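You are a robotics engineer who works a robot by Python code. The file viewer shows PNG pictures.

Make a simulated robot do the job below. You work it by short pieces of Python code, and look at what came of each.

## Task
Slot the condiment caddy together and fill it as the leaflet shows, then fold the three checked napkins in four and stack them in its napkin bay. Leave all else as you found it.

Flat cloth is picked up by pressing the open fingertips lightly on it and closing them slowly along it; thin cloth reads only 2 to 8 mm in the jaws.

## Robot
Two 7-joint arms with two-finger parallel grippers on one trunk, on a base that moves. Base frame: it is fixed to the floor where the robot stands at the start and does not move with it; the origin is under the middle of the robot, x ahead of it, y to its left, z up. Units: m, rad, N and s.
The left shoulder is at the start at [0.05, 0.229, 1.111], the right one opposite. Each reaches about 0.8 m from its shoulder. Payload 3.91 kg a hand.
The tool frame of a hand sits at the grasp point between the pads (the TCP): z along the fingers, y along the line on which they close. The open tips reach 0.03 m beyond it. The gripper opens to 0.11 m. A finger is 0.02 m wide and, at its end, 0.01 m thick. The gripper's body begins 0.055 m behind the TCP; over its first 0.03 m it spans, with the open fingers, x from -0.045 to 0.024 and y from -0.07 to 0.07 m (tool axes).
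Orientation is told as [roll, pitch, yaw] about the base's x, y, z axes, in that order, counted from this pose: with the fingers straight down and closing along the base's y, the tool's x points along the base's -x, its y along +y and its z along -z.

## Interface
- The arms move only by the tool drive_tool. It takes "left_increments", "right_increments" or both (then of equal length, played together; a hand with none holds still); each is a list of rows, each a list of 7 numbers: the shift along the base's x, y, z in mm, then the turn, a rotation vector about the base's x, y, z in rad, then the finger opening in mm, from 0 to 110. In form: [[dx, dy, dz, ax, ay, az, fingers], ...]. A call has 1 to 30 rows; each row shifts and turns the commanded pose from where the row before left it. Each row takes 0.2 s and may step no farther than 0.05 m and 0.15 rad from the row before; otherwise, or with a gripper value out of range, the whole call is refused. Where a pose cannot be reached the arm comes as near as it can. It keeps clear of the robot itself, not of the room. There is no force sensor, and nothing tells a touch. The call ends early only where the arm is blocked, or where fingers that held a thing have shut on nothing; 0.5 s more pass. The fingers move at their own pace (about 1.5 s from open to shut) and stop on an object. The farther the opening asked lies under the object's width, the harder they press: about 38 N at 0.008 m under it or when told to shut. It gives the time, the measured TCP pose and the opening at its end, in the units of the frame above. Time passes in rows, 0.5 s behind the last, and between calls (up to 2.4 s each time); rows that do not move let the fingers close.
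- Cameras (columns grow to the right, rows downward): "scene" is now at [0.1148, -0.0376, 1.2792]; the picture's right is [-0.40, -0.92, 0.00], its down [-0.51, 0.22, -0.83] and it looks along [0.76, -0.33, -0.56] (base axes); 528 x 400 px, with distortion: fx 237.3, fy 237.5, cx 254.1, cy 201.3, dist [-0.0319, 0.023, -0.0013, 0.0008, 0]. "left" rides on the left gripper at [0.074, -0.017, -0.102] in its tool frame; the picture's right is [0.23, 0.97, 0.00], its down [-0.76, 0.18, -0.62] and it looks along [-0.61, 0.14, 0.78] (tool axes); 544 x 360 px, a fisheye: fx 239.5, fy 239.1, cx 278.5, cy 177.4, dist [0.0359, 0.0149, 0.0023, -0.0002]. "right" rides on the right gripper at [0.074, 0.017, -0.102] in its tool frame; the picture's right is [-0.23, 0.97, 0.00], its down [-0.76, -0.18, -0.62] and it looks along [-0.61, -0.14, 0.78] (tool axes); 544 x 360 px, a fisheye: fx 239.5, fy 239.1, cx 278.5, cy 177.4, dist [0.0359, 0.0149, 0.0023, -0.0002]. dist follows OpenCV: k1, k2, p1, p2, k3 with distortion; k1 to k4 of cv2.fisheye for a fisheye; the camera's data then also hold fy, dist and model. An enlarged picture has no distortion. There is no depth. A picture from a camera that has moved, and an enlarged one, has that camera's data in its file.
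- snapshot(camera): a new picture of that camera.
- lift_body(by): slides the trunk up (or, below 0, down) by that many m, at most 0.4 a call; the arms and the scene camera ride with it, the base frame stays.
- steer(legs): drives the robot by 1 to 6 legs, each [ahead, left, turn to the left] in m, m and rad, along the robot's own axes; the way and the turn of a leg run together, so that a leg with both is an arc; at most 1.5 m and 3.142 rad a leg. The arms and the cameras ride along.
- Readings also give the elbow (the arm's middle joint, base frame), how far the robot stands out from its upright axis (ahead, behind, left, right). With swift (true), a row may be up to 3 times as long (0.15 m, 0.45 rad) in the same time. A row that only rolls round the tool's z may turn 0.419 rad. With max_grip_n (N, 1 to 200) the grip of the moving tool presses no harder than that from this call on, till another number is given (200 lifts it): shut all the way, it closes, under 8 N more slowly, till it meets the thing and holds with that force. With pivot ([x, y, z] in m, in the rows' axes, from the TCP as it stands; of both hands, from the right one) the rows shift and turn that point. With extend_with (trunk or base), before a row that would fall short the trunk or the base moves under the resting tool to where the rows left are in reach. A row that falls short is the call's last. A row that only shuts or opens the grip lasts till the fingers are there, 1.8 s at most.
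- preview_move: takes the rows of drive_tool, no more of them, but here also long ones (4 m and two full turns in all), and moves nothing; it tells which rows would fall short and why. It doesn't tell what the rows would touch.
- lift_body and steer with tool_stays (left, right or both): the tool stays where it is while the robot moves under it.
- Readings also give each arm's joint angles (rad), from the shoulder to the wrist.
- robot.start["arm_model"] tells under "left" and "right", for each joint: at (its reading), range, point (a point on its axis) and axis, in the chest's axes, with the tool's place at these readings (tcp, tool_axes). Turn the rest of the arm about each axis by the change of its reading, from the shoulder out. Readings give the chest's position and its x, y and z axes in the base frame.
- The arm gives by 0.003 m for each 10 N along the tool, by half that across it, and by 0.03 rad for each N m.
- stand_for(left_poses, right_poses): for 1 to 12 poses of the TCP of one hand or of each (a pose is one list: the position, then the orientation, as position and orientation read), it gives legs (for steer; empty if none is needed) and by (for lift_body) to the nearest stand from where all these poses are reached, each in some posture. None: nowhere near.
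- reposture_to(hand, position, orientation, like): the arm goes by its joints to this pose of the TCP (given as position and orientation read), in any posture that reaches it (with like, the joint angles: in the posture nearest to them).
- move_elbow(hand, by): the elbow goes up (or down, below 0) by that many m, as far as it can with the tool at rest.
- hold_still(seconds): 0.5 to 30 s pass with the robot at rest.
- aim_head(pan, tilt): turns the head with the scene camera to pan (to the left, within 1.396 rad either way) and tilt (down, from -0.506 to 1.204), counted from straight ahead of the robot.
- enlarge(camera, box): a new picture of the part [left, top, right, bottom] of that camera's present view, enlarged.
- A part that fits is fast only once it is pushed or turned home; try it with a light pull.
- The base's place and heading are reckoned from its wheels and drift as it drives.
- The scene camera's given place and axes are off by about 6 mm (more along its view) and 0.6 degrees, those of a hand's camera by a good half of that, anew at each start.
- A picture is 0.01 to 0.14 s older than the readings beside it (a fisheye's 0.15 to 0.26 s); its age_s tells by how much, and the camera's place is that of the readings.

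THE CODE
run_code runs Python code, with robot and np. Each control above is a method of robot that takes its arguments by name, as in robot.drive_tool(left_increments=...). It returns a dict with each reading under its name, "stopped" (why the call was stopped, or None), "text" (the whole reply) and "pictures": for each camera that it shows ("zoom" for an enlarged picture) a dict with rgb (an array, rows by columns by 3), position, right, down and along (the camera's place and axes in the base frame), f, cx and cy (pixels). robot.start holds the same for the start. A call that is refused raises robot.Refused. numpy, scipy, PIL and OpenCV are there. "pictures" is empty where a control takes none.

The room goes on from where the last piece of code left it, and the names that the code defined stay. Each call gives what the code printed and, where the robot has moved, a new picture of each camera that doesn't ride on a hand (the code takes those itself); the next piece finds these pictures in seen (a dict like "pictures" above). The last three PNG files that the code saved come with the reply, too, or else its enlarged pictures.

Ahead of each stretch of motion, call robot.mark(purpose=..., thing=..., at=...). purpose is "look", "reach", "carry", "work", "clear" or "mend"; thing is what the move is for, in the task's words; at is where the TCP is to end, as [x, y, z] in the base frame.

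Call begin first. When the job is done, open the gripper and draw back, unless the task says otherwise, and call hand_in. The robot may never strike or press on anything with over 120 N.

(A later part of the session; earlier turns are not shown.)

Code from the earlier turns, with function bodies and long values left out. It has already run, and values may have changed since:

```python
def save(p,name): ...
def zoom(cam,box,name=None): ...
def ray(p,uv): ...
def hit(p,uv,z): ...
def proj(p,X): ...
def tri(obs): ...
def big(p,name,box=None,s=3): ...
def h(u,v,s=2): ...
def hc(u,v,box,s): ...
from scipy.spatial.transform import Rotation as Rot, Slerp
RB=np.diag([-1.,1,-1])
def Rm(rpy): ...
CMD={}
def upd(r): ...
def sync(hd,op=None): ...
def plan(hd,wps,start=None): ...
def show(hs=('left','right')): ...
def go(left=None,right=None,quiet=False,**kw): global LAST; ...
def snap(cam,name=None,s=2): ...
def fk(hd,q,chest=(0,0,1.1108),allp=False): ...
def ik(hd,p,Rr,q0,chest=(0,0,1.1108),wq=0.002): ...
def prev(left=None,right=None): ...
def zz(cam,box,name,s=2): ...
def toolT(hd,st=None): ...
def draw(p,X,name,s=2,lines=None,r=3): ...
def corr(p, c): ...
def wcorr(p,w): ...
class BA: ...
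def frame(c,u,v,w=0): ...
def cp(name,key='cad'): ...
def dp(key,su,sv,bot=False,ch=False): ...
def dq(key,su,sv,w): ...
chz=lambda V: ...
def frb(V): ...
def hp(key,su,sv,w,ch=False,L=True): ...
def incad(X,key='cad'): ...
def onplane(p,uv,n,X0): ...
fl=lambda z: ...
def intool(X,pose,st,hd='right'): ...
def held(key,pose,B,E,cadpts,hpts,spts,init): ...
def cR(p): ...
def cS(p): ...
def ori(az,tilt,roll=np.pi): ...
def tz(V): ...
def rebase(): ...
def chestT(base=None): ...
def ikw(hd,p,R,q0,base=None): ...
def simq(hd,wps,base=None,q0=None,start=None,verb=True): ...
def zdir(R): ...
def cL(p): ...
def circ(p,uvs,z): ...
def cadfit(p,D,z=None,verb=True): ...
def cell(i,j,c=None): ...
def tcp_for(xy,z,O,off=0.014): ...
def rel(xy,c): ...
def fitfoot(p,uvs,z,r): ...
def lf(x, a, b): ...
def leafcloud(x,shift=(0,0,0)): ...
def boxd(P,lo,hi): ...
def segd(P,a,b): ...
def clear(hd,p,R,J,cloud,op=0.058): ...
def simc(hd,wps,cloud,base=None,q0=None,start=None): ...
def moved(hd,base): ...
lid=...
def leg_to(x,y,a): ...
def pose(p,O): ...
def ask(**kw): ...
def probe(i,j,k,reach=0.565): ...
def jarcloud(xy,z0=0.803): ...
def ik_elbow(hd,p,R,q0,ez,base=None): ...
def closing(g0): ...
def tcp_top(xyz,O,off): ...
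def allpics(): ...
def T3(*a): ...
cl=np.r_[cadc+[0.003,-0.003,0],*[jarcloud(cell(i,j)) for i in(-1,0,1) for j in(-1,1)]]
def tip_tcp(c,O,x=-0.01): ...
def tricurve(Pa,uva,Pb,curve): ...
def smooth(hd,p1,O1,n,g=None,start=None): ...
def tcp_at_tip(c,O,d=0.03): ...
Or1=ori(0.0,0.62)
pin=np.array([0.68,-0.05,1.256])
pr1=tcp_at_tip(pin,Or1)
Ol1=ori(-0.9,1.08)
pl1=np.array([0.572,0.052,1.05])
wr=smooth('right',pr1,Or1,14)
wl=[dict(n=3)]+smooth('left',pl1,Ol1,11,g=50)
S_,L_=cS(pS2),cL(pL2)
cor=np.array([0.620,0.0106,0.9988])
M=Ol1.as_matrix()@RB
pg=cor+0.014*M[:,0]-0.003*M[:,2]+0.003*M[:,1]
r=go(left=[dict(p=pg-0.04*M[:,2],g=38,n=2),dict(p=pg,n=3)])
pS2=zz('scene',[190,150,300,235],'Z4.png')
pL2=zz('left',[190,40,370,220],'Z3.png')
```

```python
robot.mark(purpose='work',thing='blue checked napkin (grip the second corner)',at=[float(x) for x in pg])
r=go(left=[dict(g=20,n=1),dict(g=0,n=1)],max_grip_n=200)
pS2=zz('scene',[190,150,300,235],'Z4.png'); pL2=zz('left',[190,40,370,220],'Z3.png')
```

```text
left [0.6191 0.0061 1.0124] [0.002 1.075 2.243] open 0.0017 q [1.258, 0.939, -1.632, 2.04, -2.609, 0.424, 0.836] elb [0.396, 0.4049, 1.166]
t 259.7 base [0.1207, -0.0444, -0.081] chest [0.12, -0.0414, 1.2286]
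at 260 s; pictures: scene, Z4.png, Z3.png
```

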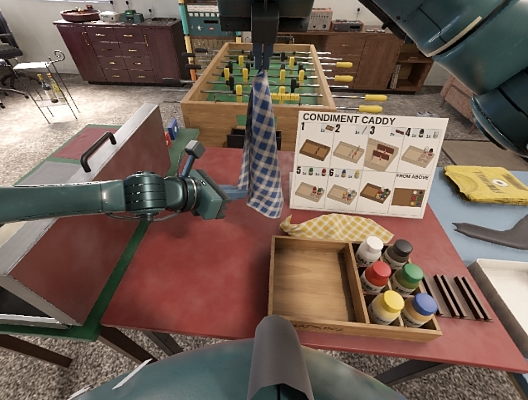

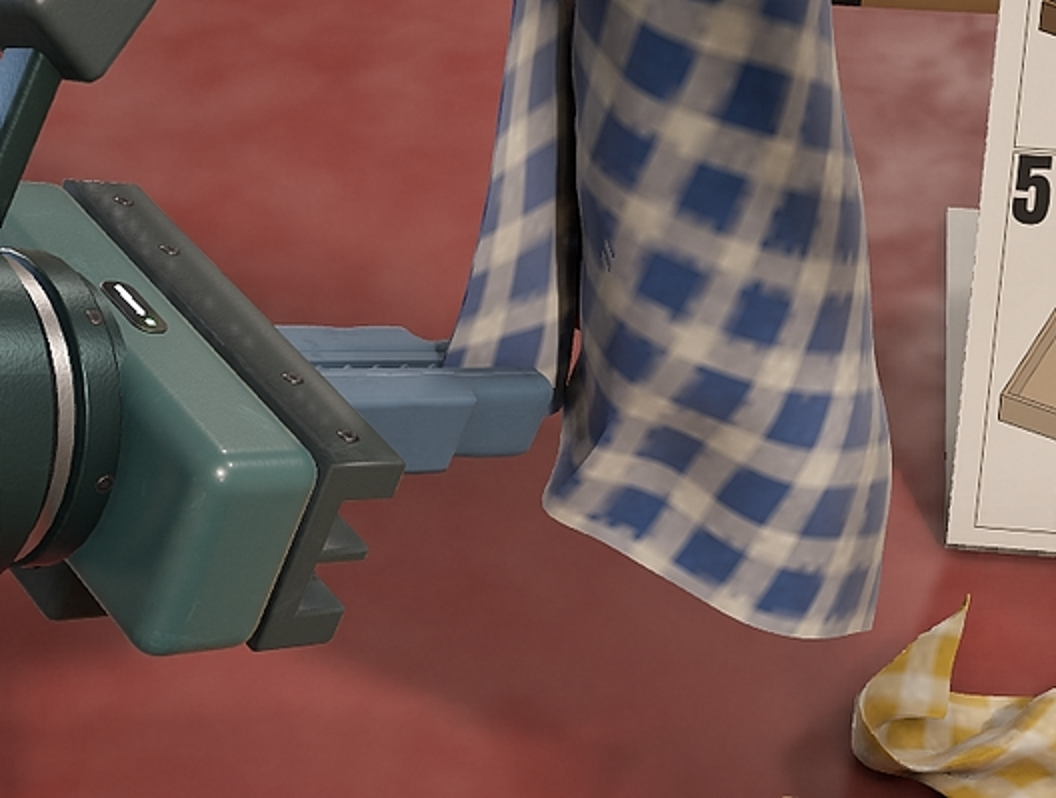

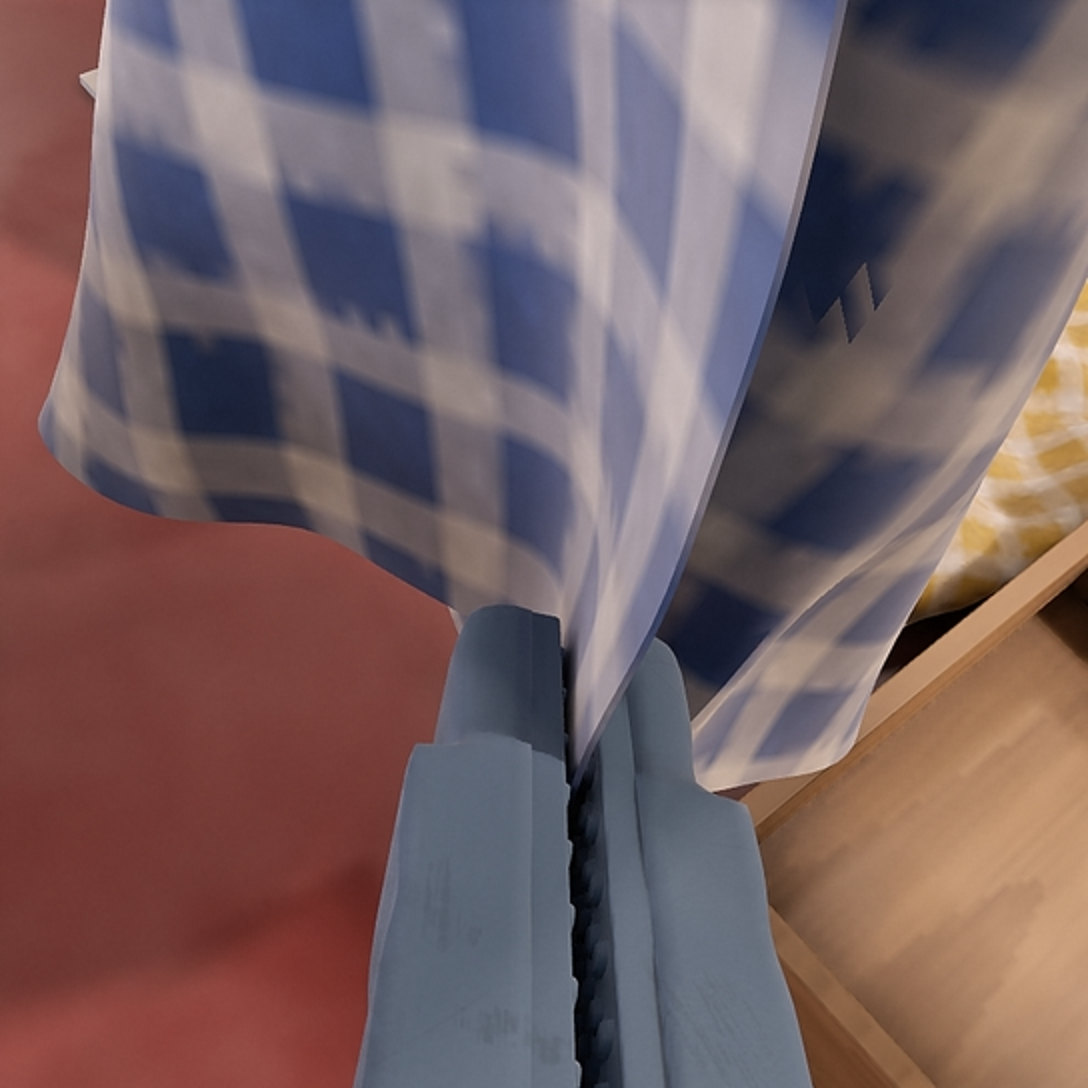

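```python
YAW=-0.068; EX=np.array([np.cos(YAW),np.sin(YAW),0]); EY=np.array([-np.sin(YAW),np.cos(YAW),0]); EZ=np.array([0,0,1.])
DP={'left':0.017,'right':0.026}
def pinch(hd): return CMD[hd][0]+DP[hd]*zdir(CMD[hd][1])
def swing(mid1,dir1,L1,Ol1,Or1,n,ease=True,start=None):
    a,b,Rl,Rr=start or (pinch('left'),pinch('right'),CMD['left'][1],CMD['right'][1])
    m0=(a+b)/2; L0=np.linalg.norm(a-b); d0=(a-b)/L0; dir1=np.array(dir1)/np.linalg.norm(dir1)
    ax=np.cross(d0,dir1); an=np.arctan2(np.linalg.norm(ax),d0@dir1); ax=ax/(np.linalg.norm(ax)+1e-12)
    rl=(Ol1*Rl.inv()).as_rotvec(); rr=(Or1*Rr.inv()).as_rotvec(); WL=[];WR=[]
    for i in range(1,n+1):
        u=i/n; s=(0.5*u+0.5*(0.5-0.5*np.cos(np.pi*u))) if ease else u
        m=m0+(np.array(mid1)-m0)*s; d=Rot.from_rotvec(ax*an*s).apply(d0); L=L0+(L1-L0)*s
        OL=Rot.from_rotvec(rl*s)*Rl; OR=Rot.from_rotvec(rr*s)*Rr
        WL.append(dict(p=m+d*L/2-DP['left']*zdir(OL),o=OL,n=1)); WR.append(dict(p=m-d*L/2-DP['right']*zdir(OR),o=OR,n=1))
    return WL,WR
print(pinch('left'),pinch('right'),np.linalg.norm(pinch('left')-pinch('right')))
OlH=ori(-np.pi/2+YAW,0.0); OrH=ori(0.72,0.25)
WL,WR=swing([0.48,0.095,1.13],EY,0.25,OlH,OrH,15)
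print(np.linalg.norm((OlH*CMD['left'][1].inv()).as_rotvec()))
simc('left',WL[2::3],lid); simc('right',WR[2::3],cl); r=prev(left=WL,right=WR)
```

```text
[ 0.6294 -0.0061  1.0045] [ 0.6777 -0.05    1.2593] 0.2629261443066147
1.2874962048346659
[0.599 0.049 1.022] [ 1.5   1.07 -1.82  2.1  -2.11  0.43  0.37] 0.0001 elb [0.38 0.43 1.21] wr [0.51 0.17 1.14] 0.101 fore
[0.569 0.11  1.046] [ 1.62  1.22 -1.75  2.15 -1.6   0.76 -0.21] 0.0 elb [0.34 0.46 1.23] wr [0.51 0.21 1.19] 0.132 fore
[0.537 0.166 1.083] [ 1.77  1.29 -1.69  2.16 -1.4   1.2  -0.46] 0.0 elb [0.31 0.47 1.25] wr [0.51 0.23 1.26] 0.133 box
[0.508 0.203 1.121] [ 1.9   1.28 -1.65  2.16 -1.32  1.56 -0.57] 0.0 elb [0.31 0.47 1.26] wr [0.5  0.23 1.31] 0.142 fing
[0.488 0.22  1.147] [ 1.97  1.25 -1.63  2.17 -1.28  1.76 -0.61] 0.0 elb [0.32 0.46 1.27] wr [0.49 0.22 1.34] 0.141 fing
[ 0.635 -0.059  1.273] [ 1.72  0.11 -1.09  1.47 -2.01  1.84  1.01] 0.0 elb [ 0.45 -0.32  1.28] wr [ 0.53 -0.07  1.43] 0.304 upper
[ 0.591 -0.067  1.252] [ 1.66  0.19 -1.05  1.65 -1.9   1.89  0.97] 0.0 elb [ 0.45 -0.34  1.27] wr [ 0.5  -0.09  1.42] 0.292 upper
[ 0.541 -0.065  1.218] [ 1.58  0.22 -1.04  1.82 -1.79  1.91  0.94] 0.0 elb [ 0.45 -0.35  1.24] wr [ 0.47 -0.09  1.39] 0.273 upper
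[ 0.496 -0.051  1.181] [ 1.51  0.21 -1.06  1.94 -1.73  1.9   0.94] 0.0 elb [ 0.45 -0.35  1.22] wr [ 0.45 -0.08  1.36] 0.252 upper
[ 0.467 -0.034  1.155] [ 1.46  0.17 -1.1   1.99 -1.7   1.89  0.93] 0.0 elb [ 0.46 -0.33  1.2 ] wr [ 0.43 -0.06  1.34] 0.237 upper
every row is in reach
at 260 s; pictures: scene
```

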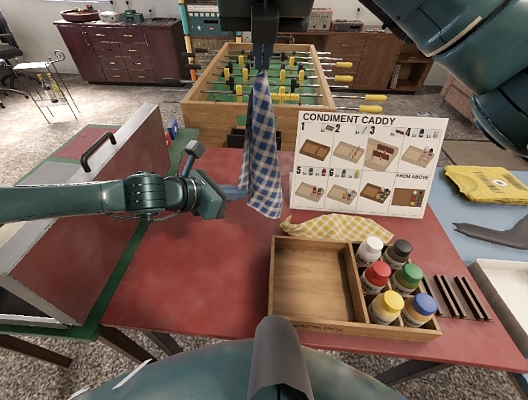

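```python
WL,WR=swing([0.48,0.095,1.155],EY,0.252,OlH,OrH,15)
robot.mark(purpose='work',thing='blue checked napkin (spread it by two corners)',at=[float(x) for x in WL[-1]['p']])
r=go(left=WL,right=WR)
pS=snap('scene','Z4.png'); pL=snap('left','Z3.png'); pR=snap('right','Z2.png')
```

```text
left [0.4879 0.2214 1.172 ] [-0.002  0.     1.51 ] open 0.0017 q [2.354, 1.203, -1.984, 2.131, -1.173, 1.703, -0.654] elb [0.3067, 0.457, 1.3141]
right [ 0.467  -0.0347  1.1787] [-0.002  0.251 -2.426] open 0.0014 q [1.719, 0.246, -1.258, 1.96, -1.506, 1.686, 0.937] elb [0.4471, -0.355, 1.2802]
t 263.9 base [0.1207, -0.0444, -0.081] chest [0.1201, -0.0414, 1.229]
at 265 s; pictures: scene, Z4.png, Z3.png, Z2.png
```

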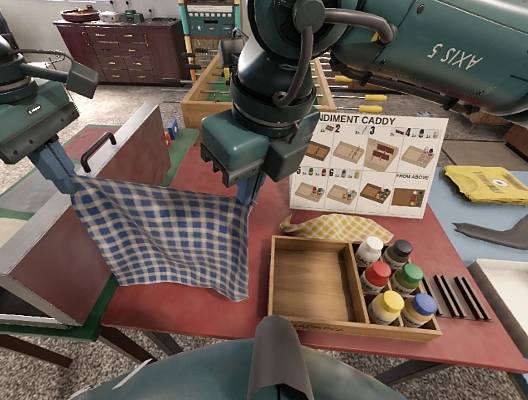

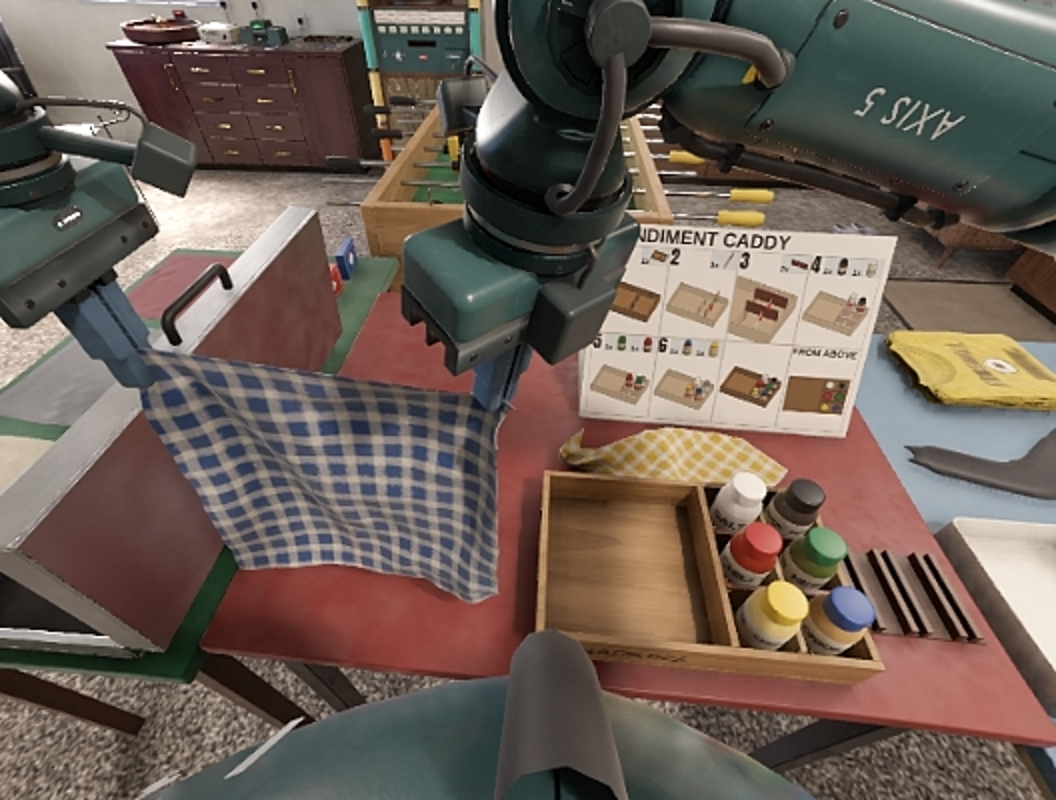

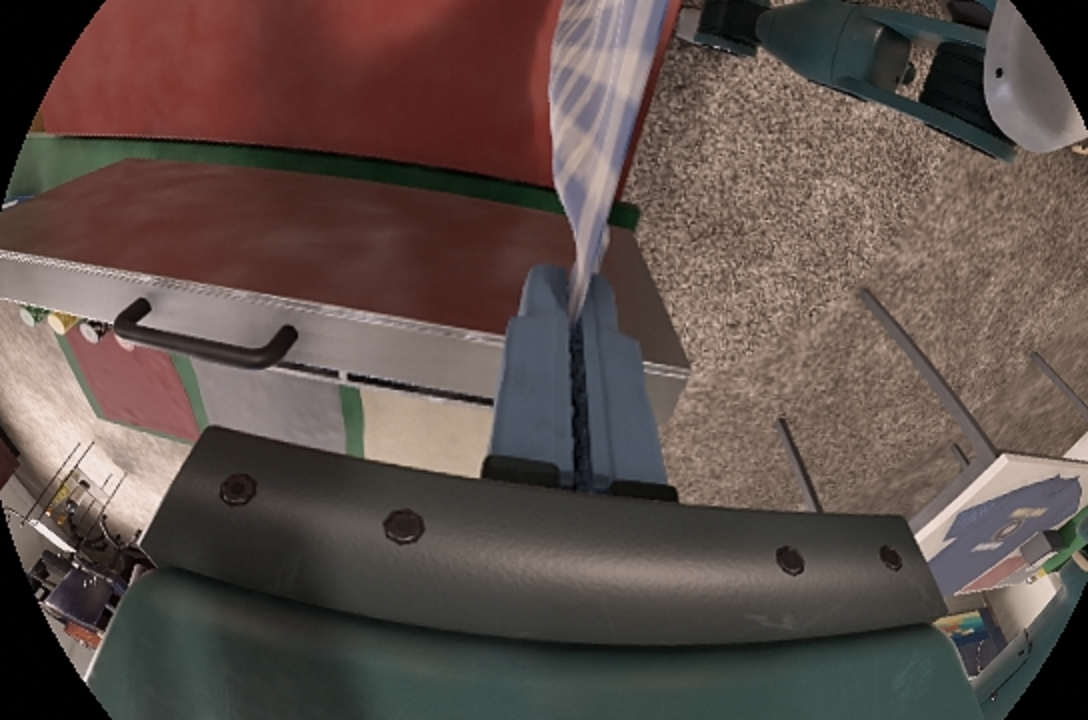

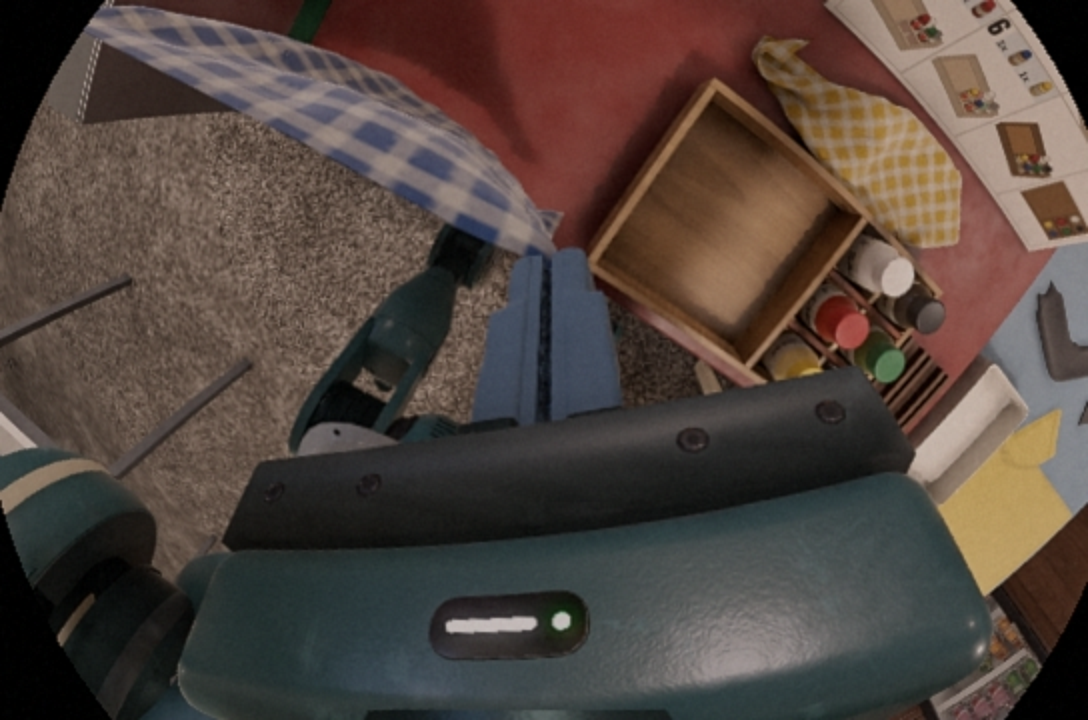

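```python
pa=zz('left',[0,120,130,250],'Z2.png'); pb_=zz('left',[120,130,260,250],'Z3.png'); pc=zz('left',[440,205,544,340],'Z4.png')
```

```text
at 266 s; pictures: Z2.png, Z3.png, Z4.png
```

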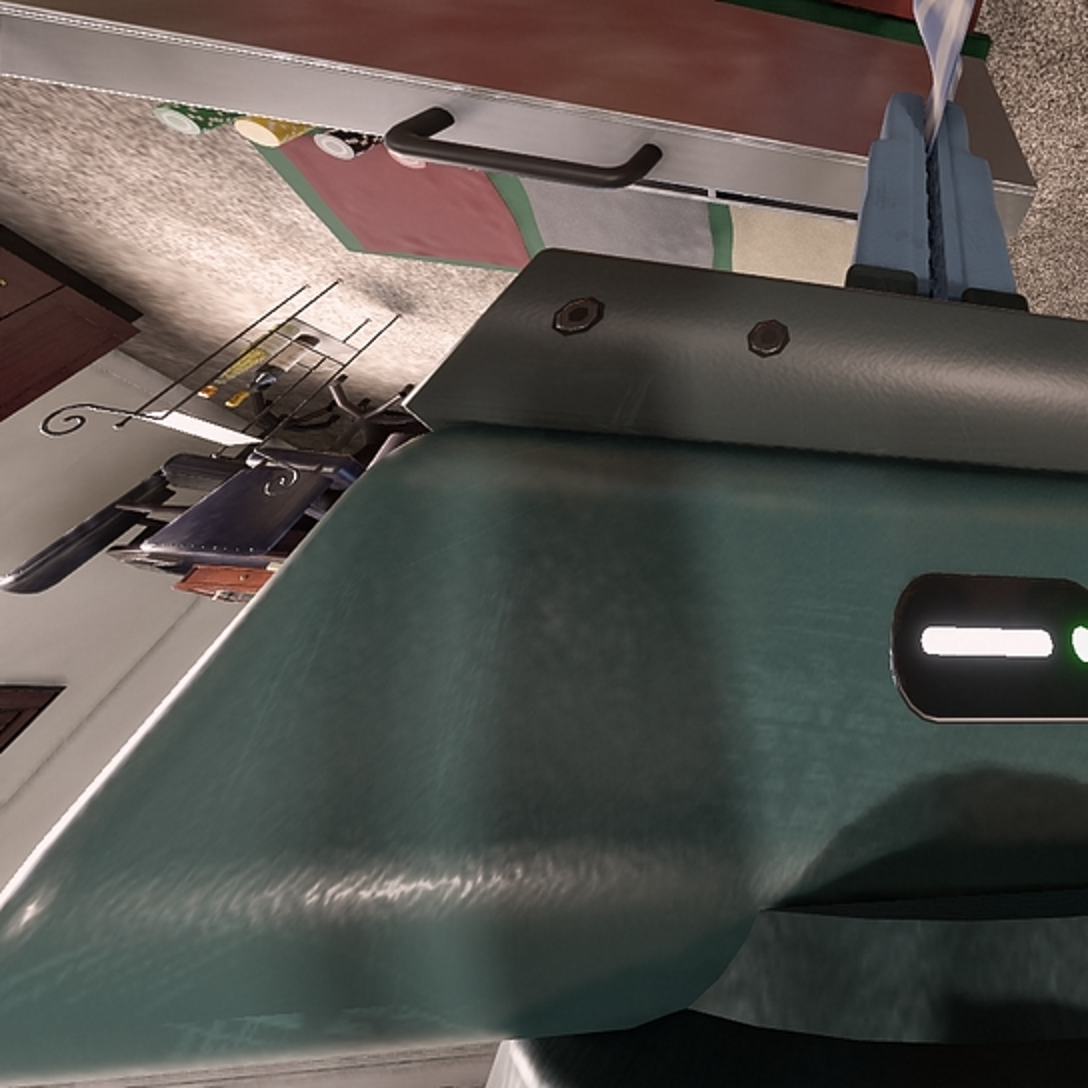

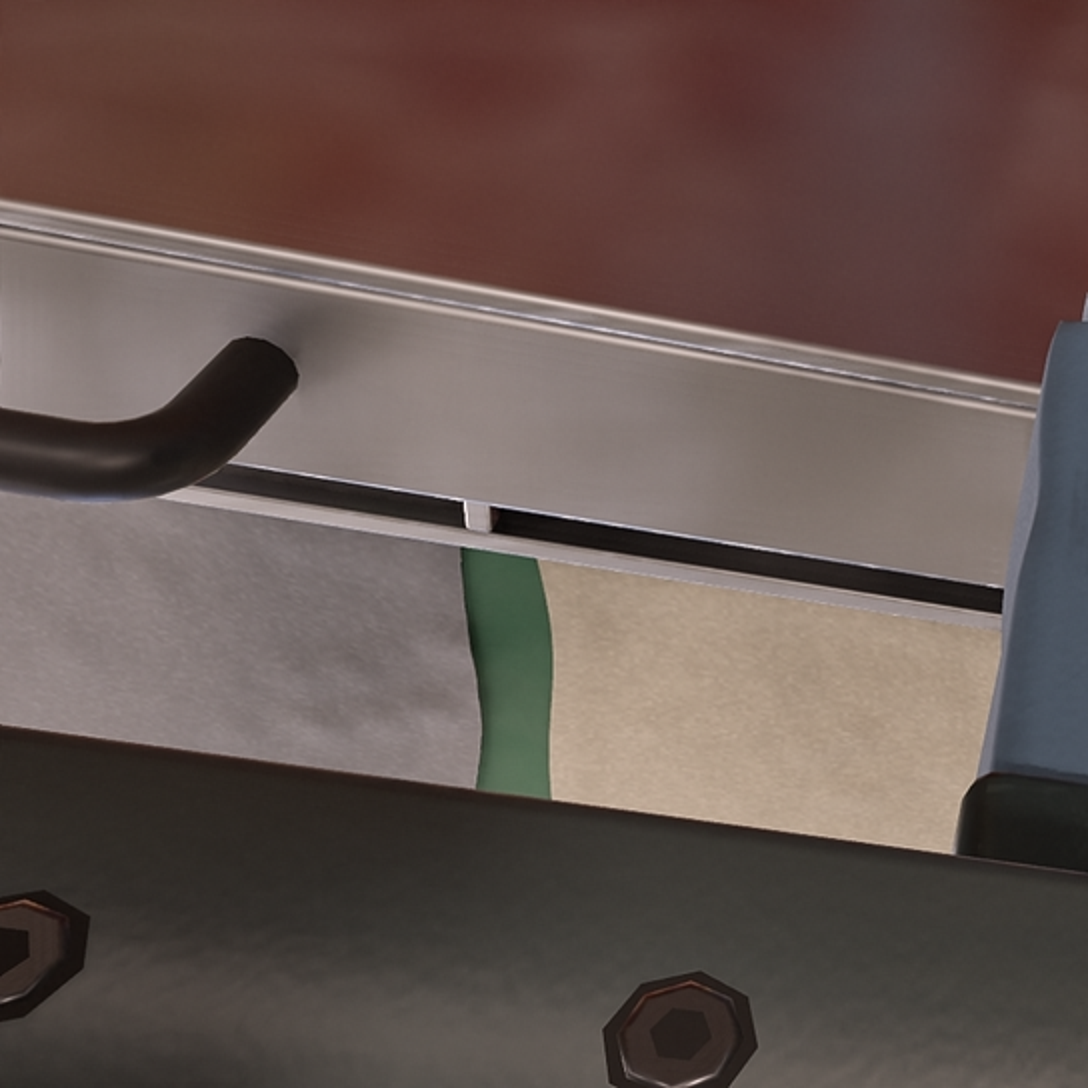

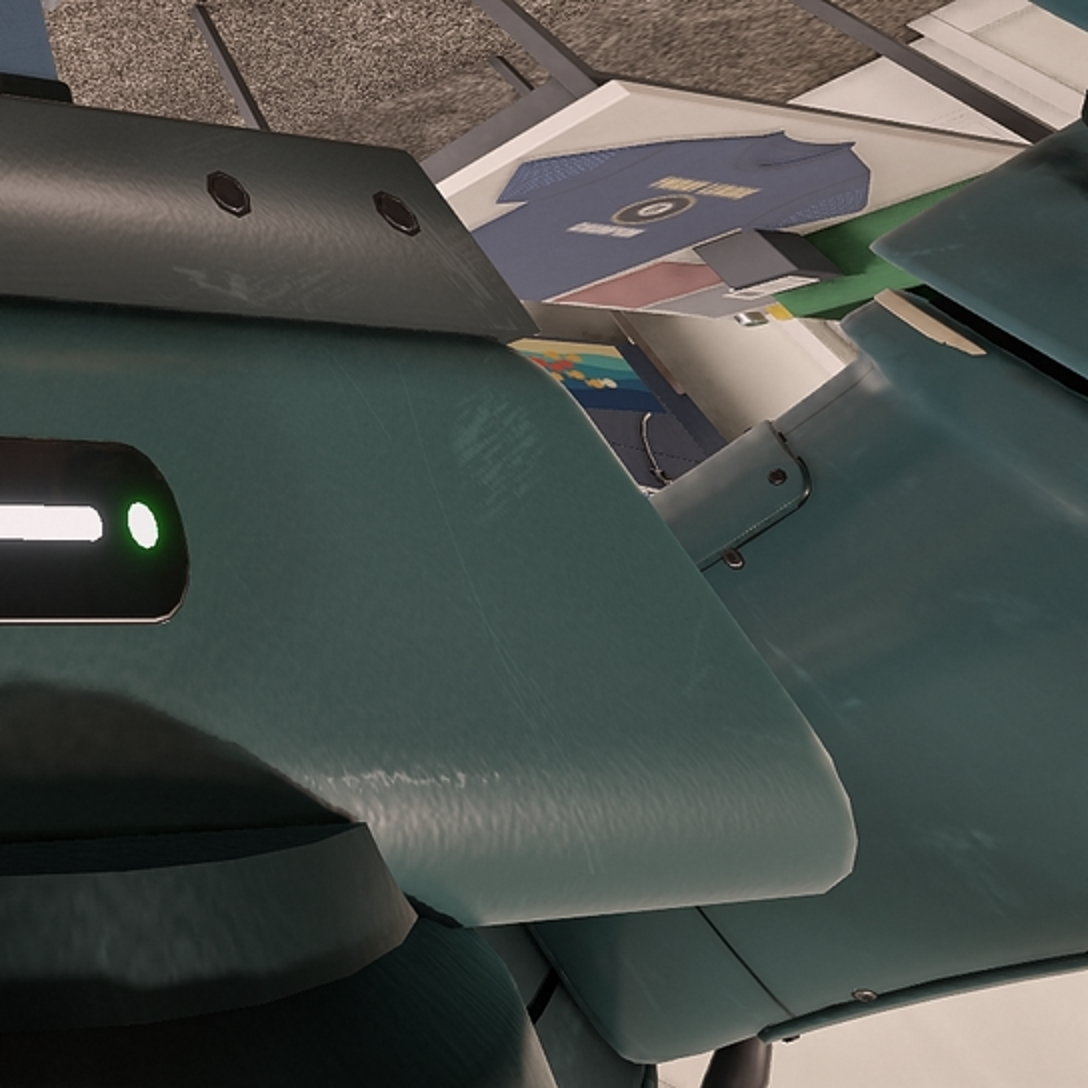

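```python
pS2=zz('scene',[55,160,275,320],'Z4.png'); pR2=zz('right',[60,0,320,160],'Z2.png'); pL2=zz('left',[230,0,380,180],'Z3.png')
```

```text
at 266 s; pictures: Z4.png, Z2.png, Z3.png
```

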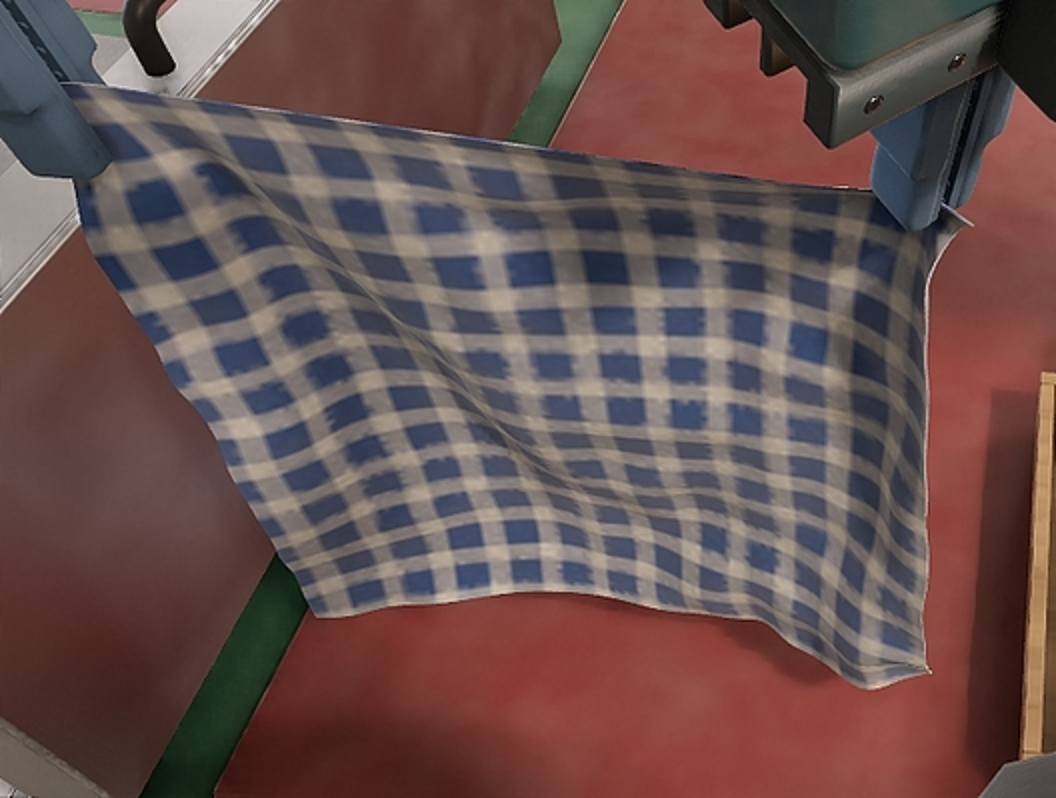

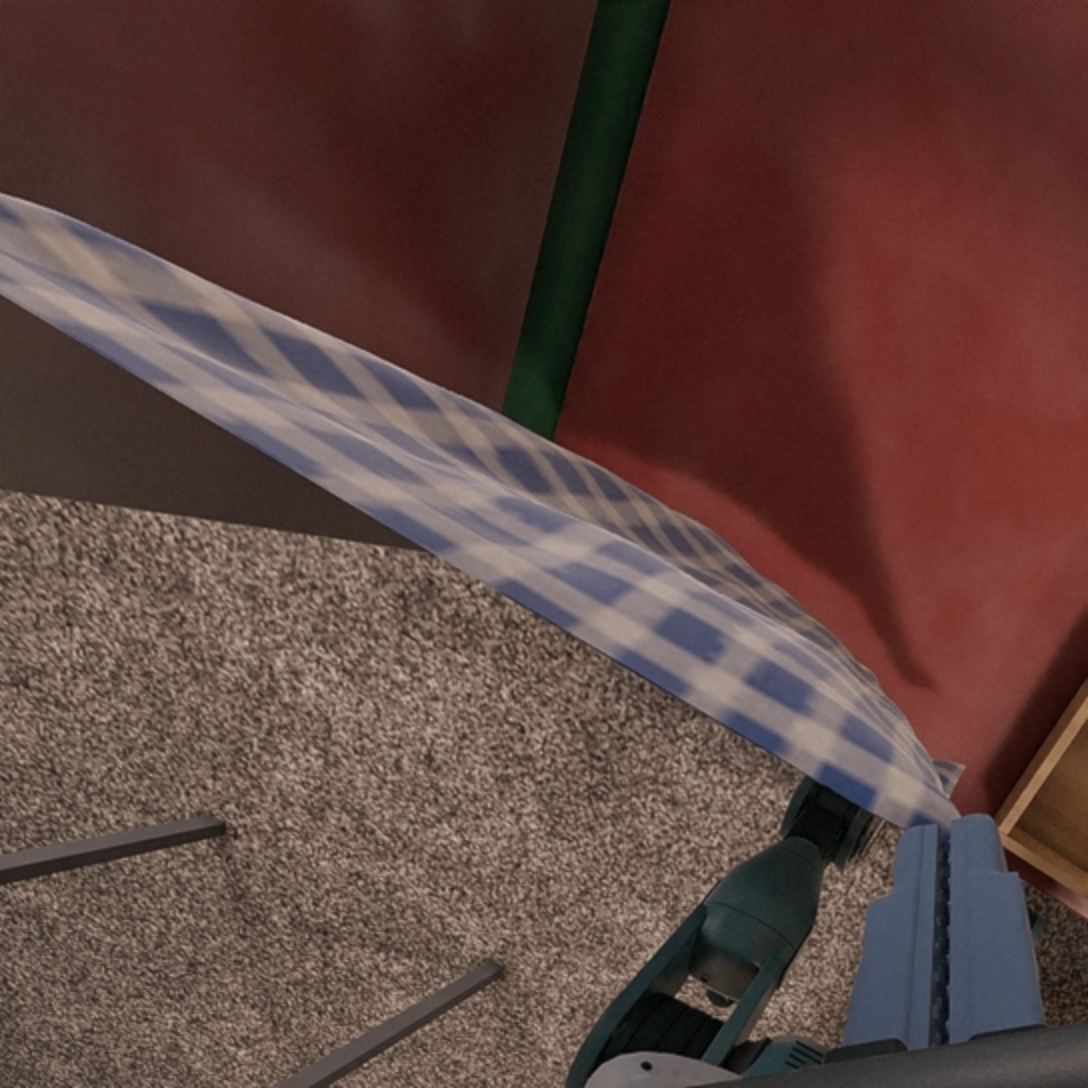

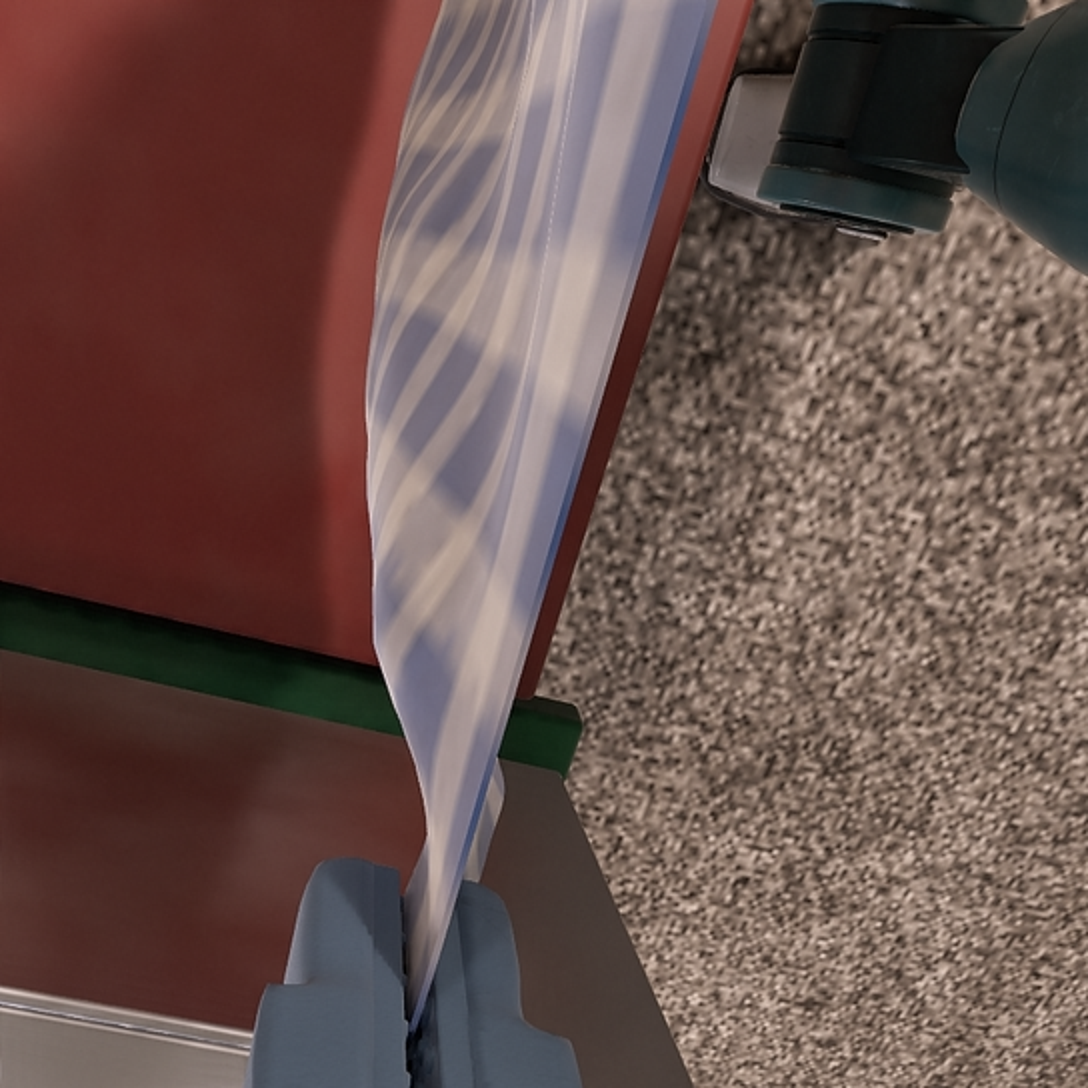

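```python
S_,L_,R_=cS(pS2),cL(pL2),cR(pR2)
print(T3((S_,(932,672)),(R_,(965,765))))
def rayx(P,uv,x):
    d=ray(P,h(*uv))[0]; o=np.array(P['position']); return o+d*(x-o[0])/d[0]
for x in (0.47,0.48,0.49): print(rayx(S_,(315,618),x),rayx(S_,(560,591),x))
print(rayx(S_,(62,83),0.488),rayx(S_,(870,190),0.475),rayx(S_,(973,225),0.475), pinch('left'),pinch('right'))
```

```text
(array([ 0.4507, -0.0302,  0.8599]), [0.0021, 0.0021])
[0.47   0.2585 0.8602] [0.47   0.1347 0.8928]
[0.48   0.2717 0.8382] [0.48   0.1425 0.8722]
[0.49   0.285  0.8161] [0.49   0.1504 0.8516]
[0.488  0.2153 1.1661] [ 0.475  -0.0171  1.1409] [ 0.475  -0.0475  1.1269] [0.4886 0.2207 1.155 ] [ 0.4714 -0.0307  1.155 ]
at 266 s; pictures: none, as the robot has not moved
```

```python
def chain(steps,v=0.024):
    """steps: list of (mid,dir,L,Ol,Or)"""
    st=(pinch('left'),pinch('right'),CMD['left'][1],CMD['right'][1]); WL=[];WR=[]
    for s in steps:
        mid,d,L,OL,OR=s[:5]; vv=s[5] if len(s)>5 else v
        d=np.array(d)/np.linalg.norm(d); a=np.array(mid)+d*L/2; b=np.array(mid)-d*L/2
        n=int(np.ceil(max(np.linalg.norm(a-st[0])/vv,np.linalg.norm(b-st[1])/vv,(OL*st[2].inv()).magnitude()/0.125,(OR*st[3].inv()).magnitude()/0.125,1)-1e-6))
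        wl,wr=swing(mid,d,L,OL,OR,n,False,st); WL+=wl; WR+=wr; st=(a,b,OL,OR)
    return WL,WR
M0=np.array([0.48,0.095,0])
def mm(u,z,v=0): return M0+EX*u+EY*v+EZ*z
WL,WR=chain([(mm(-0.005,1.118),EY,0.252,OlH,OrH),(mm(0.025,1.078),EY,0.252,OlH,OrH),(mm(0.15,0.948),EY,0.252,OlH,OrH)])
print(len(WL)); simc('left',WL[1::3]+WL[-1:],lid); simc('right',WR[1::3]+WR[-1:],cl); r=prev(left=WL,right=WR)
```

```text
13
[0.484 0.221 1.135] [ 2.3   1.24 -2.03  2.2  -1.25  1.63 -0.64] 0.0 elb [0.31 0.46 1.3 ] wr [0.48 0.22 1.33] 0.134 fing
[0.514 0.219 1.095] [ 2.19  1.18 -2.08  2.12 -1.35  1.51 -0.68] 0.0 elb [0.33 0.45 1.3 ] wr [0.51 0.22 1.29] 0.116 fing
[0.56  0.216 1.046] [ 2.04  1.07 -2.12  1.96 -1.41  1.37 -0.74] 0.0 elb [0.36 0.43 1.29] wr [0.56 0.22 1.24] 0.101 box
[0.607 0.213 0.997] [ 1.89  0.94 -2.13  1.75 -1.43  1.24 -0.82] 0.0 elb [0.4  0.41 1.28] wr [0.61 0.21 1.19] 0.073 box
[0.638 0.211 0.965] [ 1.79  0.85 -2.13  1.59 -1.42  1.18 -0.89] 0.0 elb [0.42 0.39 1.27] wr [0.64 0.21 1.16] 0.068 box
[ 0.462 -0.035  1.143] [ 1.66  0.26 -1.32  2.02 -1.58  1.64  0.97] 0.0 elb [ 0.45 -0.36  1.26] wr [ 0.43 -0.07  1.33] 0.26 fing
[ 0.492 -0.037  1.103] [ 1.59  0.28 -1.39  1.96 -1.68  1.57  0.88] 0.0 elb [ 0.45 -0.36  1.24] wr [ 0.46 -0.07  1.29] 0.22 fing
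[ 0.538 -0.04   1.054] [ 1.51  0.28 -1.47  1.82 -1.78  1.48  0.73] 0.0 elb [ 0.45 -0.37  1.21] wr [ 0.5  -0.07  1.24] 0.171 fing
[ 0.585 -0.043  1.006] [ 1.44  0.26 -1.53  1.63 -1.84  1.37  0.58] 0.0 elb [ 0.45 -0.36  1.19] wr [ 0.55 -0.07  1.19] 0.122 fing
[ 0.616 -0.045  0.973] [ 1.39  0.22 -1.56  1.48 -1.86  1.3   0.48] 0.0 elb [ 0.45 -0.35  1.17] wr [ 0.58 -0.08  1.16] 0.091 fing
every row is in reach
at 266 s; pictures: scene
```

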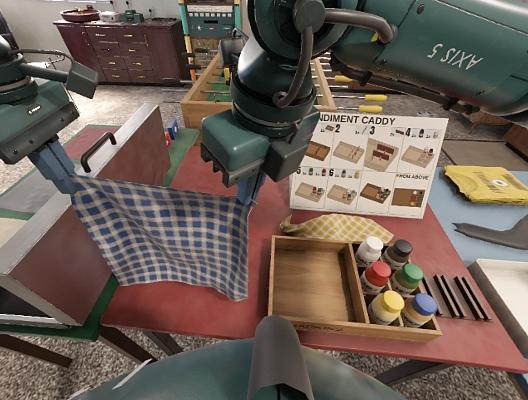

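```python
robot.mark(purpose='work',thing='blue checked napkin (first fold: lay the lower half)',at=[float(x) for x in WL[-1]['p']])
r=go(left=WL,right=WR)
pS2=zz('scene',[90,170,290,330],'Z4.png'); pR2=snap('right','Z2.png'); pL2=snap('left','Z3.png')
```

```text
left [0.638  0.2109 0.9642] [-0.002 -0.002  1.503] open 0.0017 q [1.798, 0.843, -2.14, 1.587, -1.417, 1.175, -0.89] elb [0.42, 0.3848, 1.267]
right [ 0.6172 -0.0454  0.9709] [-0.004  0.249 -2.424] open 0.0014 q [1.377, 0.22, -1.546, 1.473, -1.868, 1.309, 0.473] elb [0.4481, -0.3461, 1.1699]
t 269.0 base [0.1207, -0.0444, -0.081] chest [0.12, -0.0417, 1.2281]
at 270 s; pictures: scene, Z4.png, Z2.png, Z3.png
```

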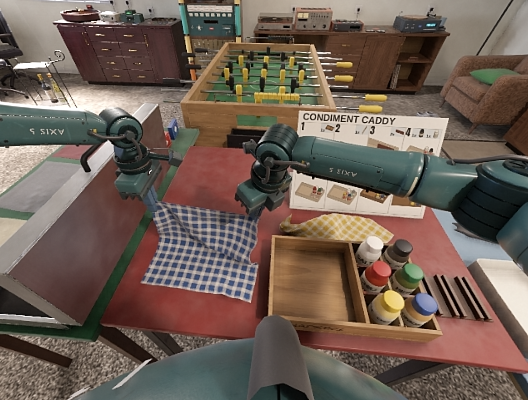

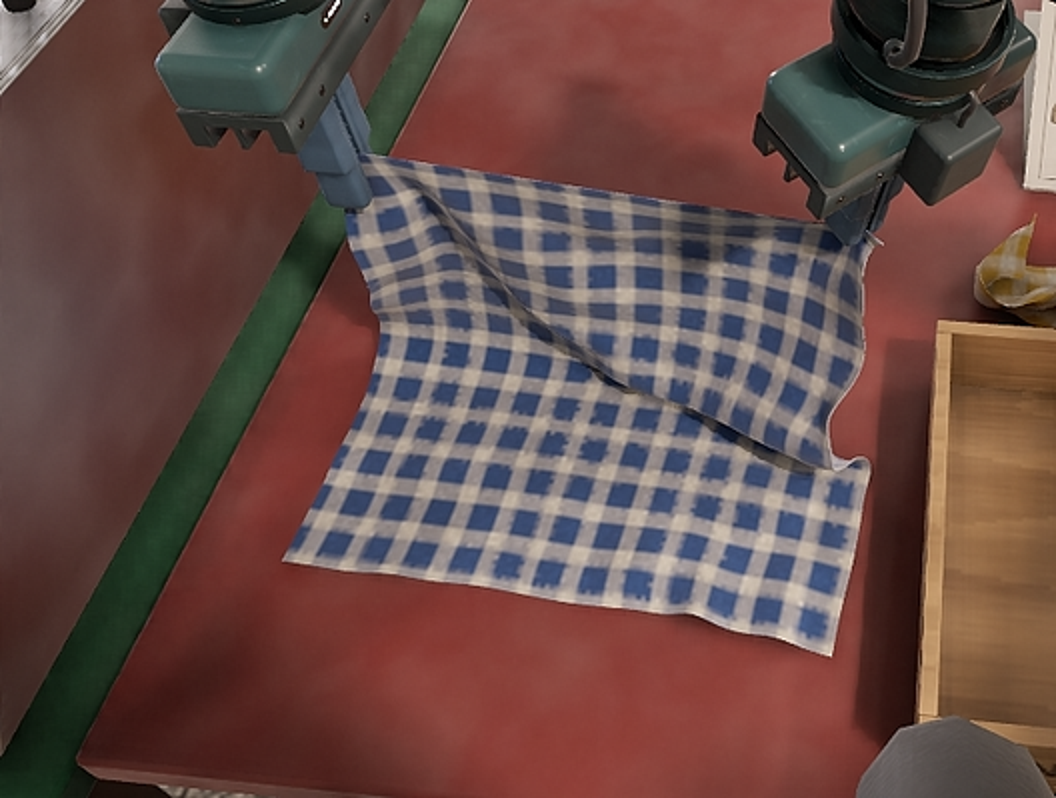

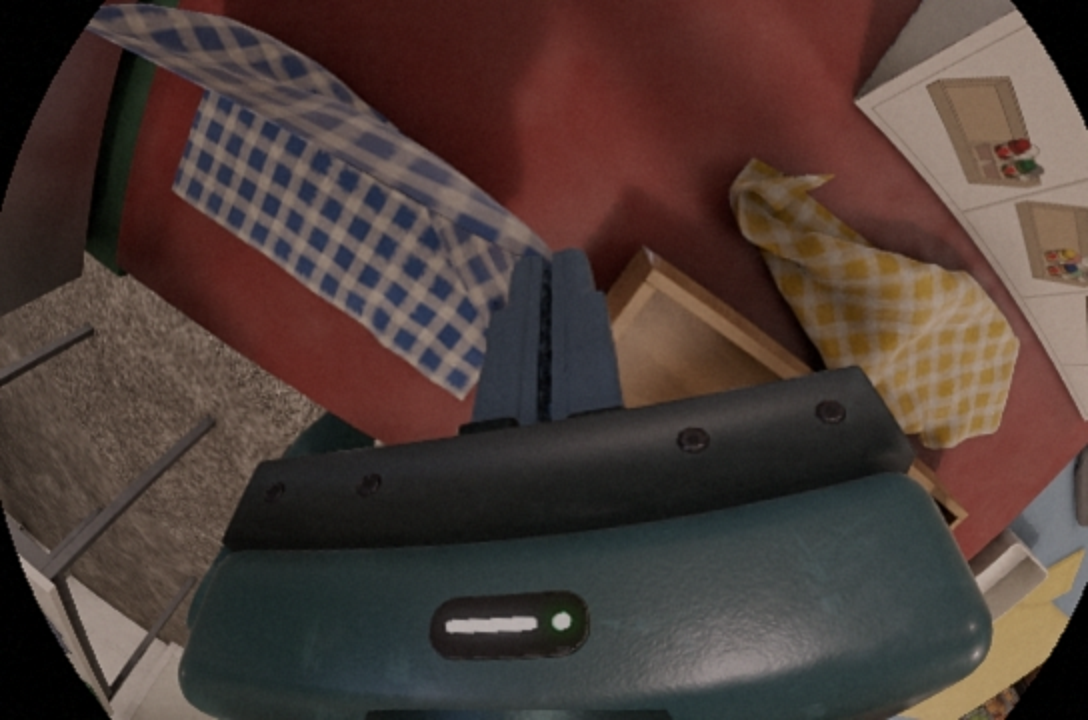

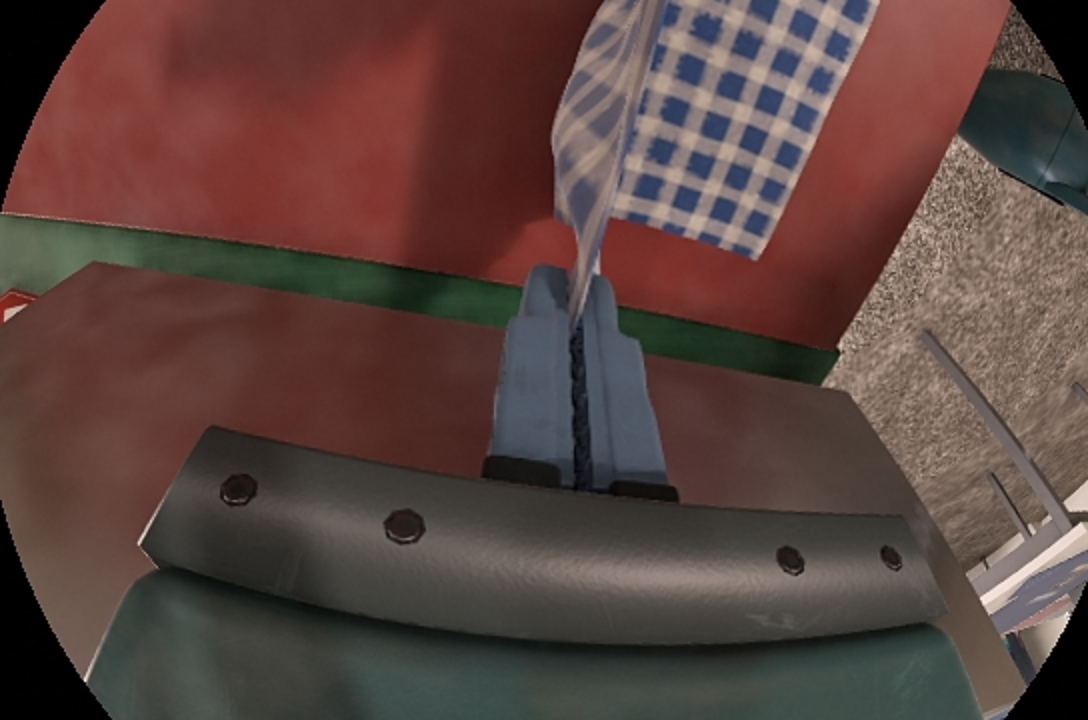

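```python
S_,L_,R_=cS(pS2),cL(pL2),cR(pR2)
print(hit(S_,[h(283,561),h(832,657),h(868,470),h(378,345),h(620,390)],0.7995))
print(T3((S_,(283,561)),(L_,(755,259)),(R_,(173,189))), T3((S_,(832,657)),(R_,(462,400))))
print(hit(L_,[h(755,259),h(612,215)],0.7995),hit(R_,[h(462,400),h(173,189)],0.7995))
print(pinch('left'),pinch('right'))
```

```text
[[ 0.5065  0.2468  0.7995]
 [ 0.4641 -0.0348  0.7995]
 [ 0.5647 -0.0511  0.7995]
 [ 0.6405  0.2392  0.7995]
 [ 0.6125  0.0913  0.7995]]
(array([0.5087, 0.2471, 0.7948]), [0.0019, 0.0022, 0.0004]) (array([ 0.4665, -0.0345,  0.7936]), [0.0001, 0.0001])
[[0.5117 0.2427 0.7995]
 [0.6054 0.2319 0.7995]] [[ 0.4704 -0.0343  0.7995]
 [ 0.5115  0.2431  0.7995]]
[0.6382 0.2105 0.948 ] [ 0.6211 -0.0409  0.948 ]
at 270 s; pictures: none, as the robot has not moved
```

```python
yw=-0.14; U=np.array([np.cos(yw),np.sin(yw),0]); V=np.array([-np.sin(yw),np.cos(yw),0]); Mb=np.array([0.4885,0.105,0])
OlH=ori(-np.pi/2+yw,0.0); OrH=ori(0.66,0.25)
WL,WR=chain([(Mb+U*0.21+EZ*0.905+V*0.004,V,0.252,OlH,OrH,0.018)])
r=prev(left=WL,right=WR); r=go(left=WL,right=WR)
pS2=zz('scene',[90,170,290,330],'Z4.png'); pR2=snap('right','Z2.png'); pL2=snap('left','Z3.png')
```

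```text
every row is in reach
left [0.714  0.2039 0.9219] [-0.006 -0.003  1.435] open 0.0017 q [1.602, 0.614, -2.065, 1.119, -1.33, 1.155, -1.18] elb [0.464, 0.3259, 1.227]
right [ 0.6751 -0.0494  0.9285] [-0.002  0.25  -2.48 ] open 0.0014 q [1.319, 0.105, -1.555, 1.129, -1.868, 1.216, 0.312] elb [0.4509, -0.3099, 1.1521]
t 271.4 base [0.1207, -0.0444, -0.081] chest [0.12, -0.0418, 1.2281]
at 272 s; pictures: scene, Z4.png, Z2.png, Z3.png
```

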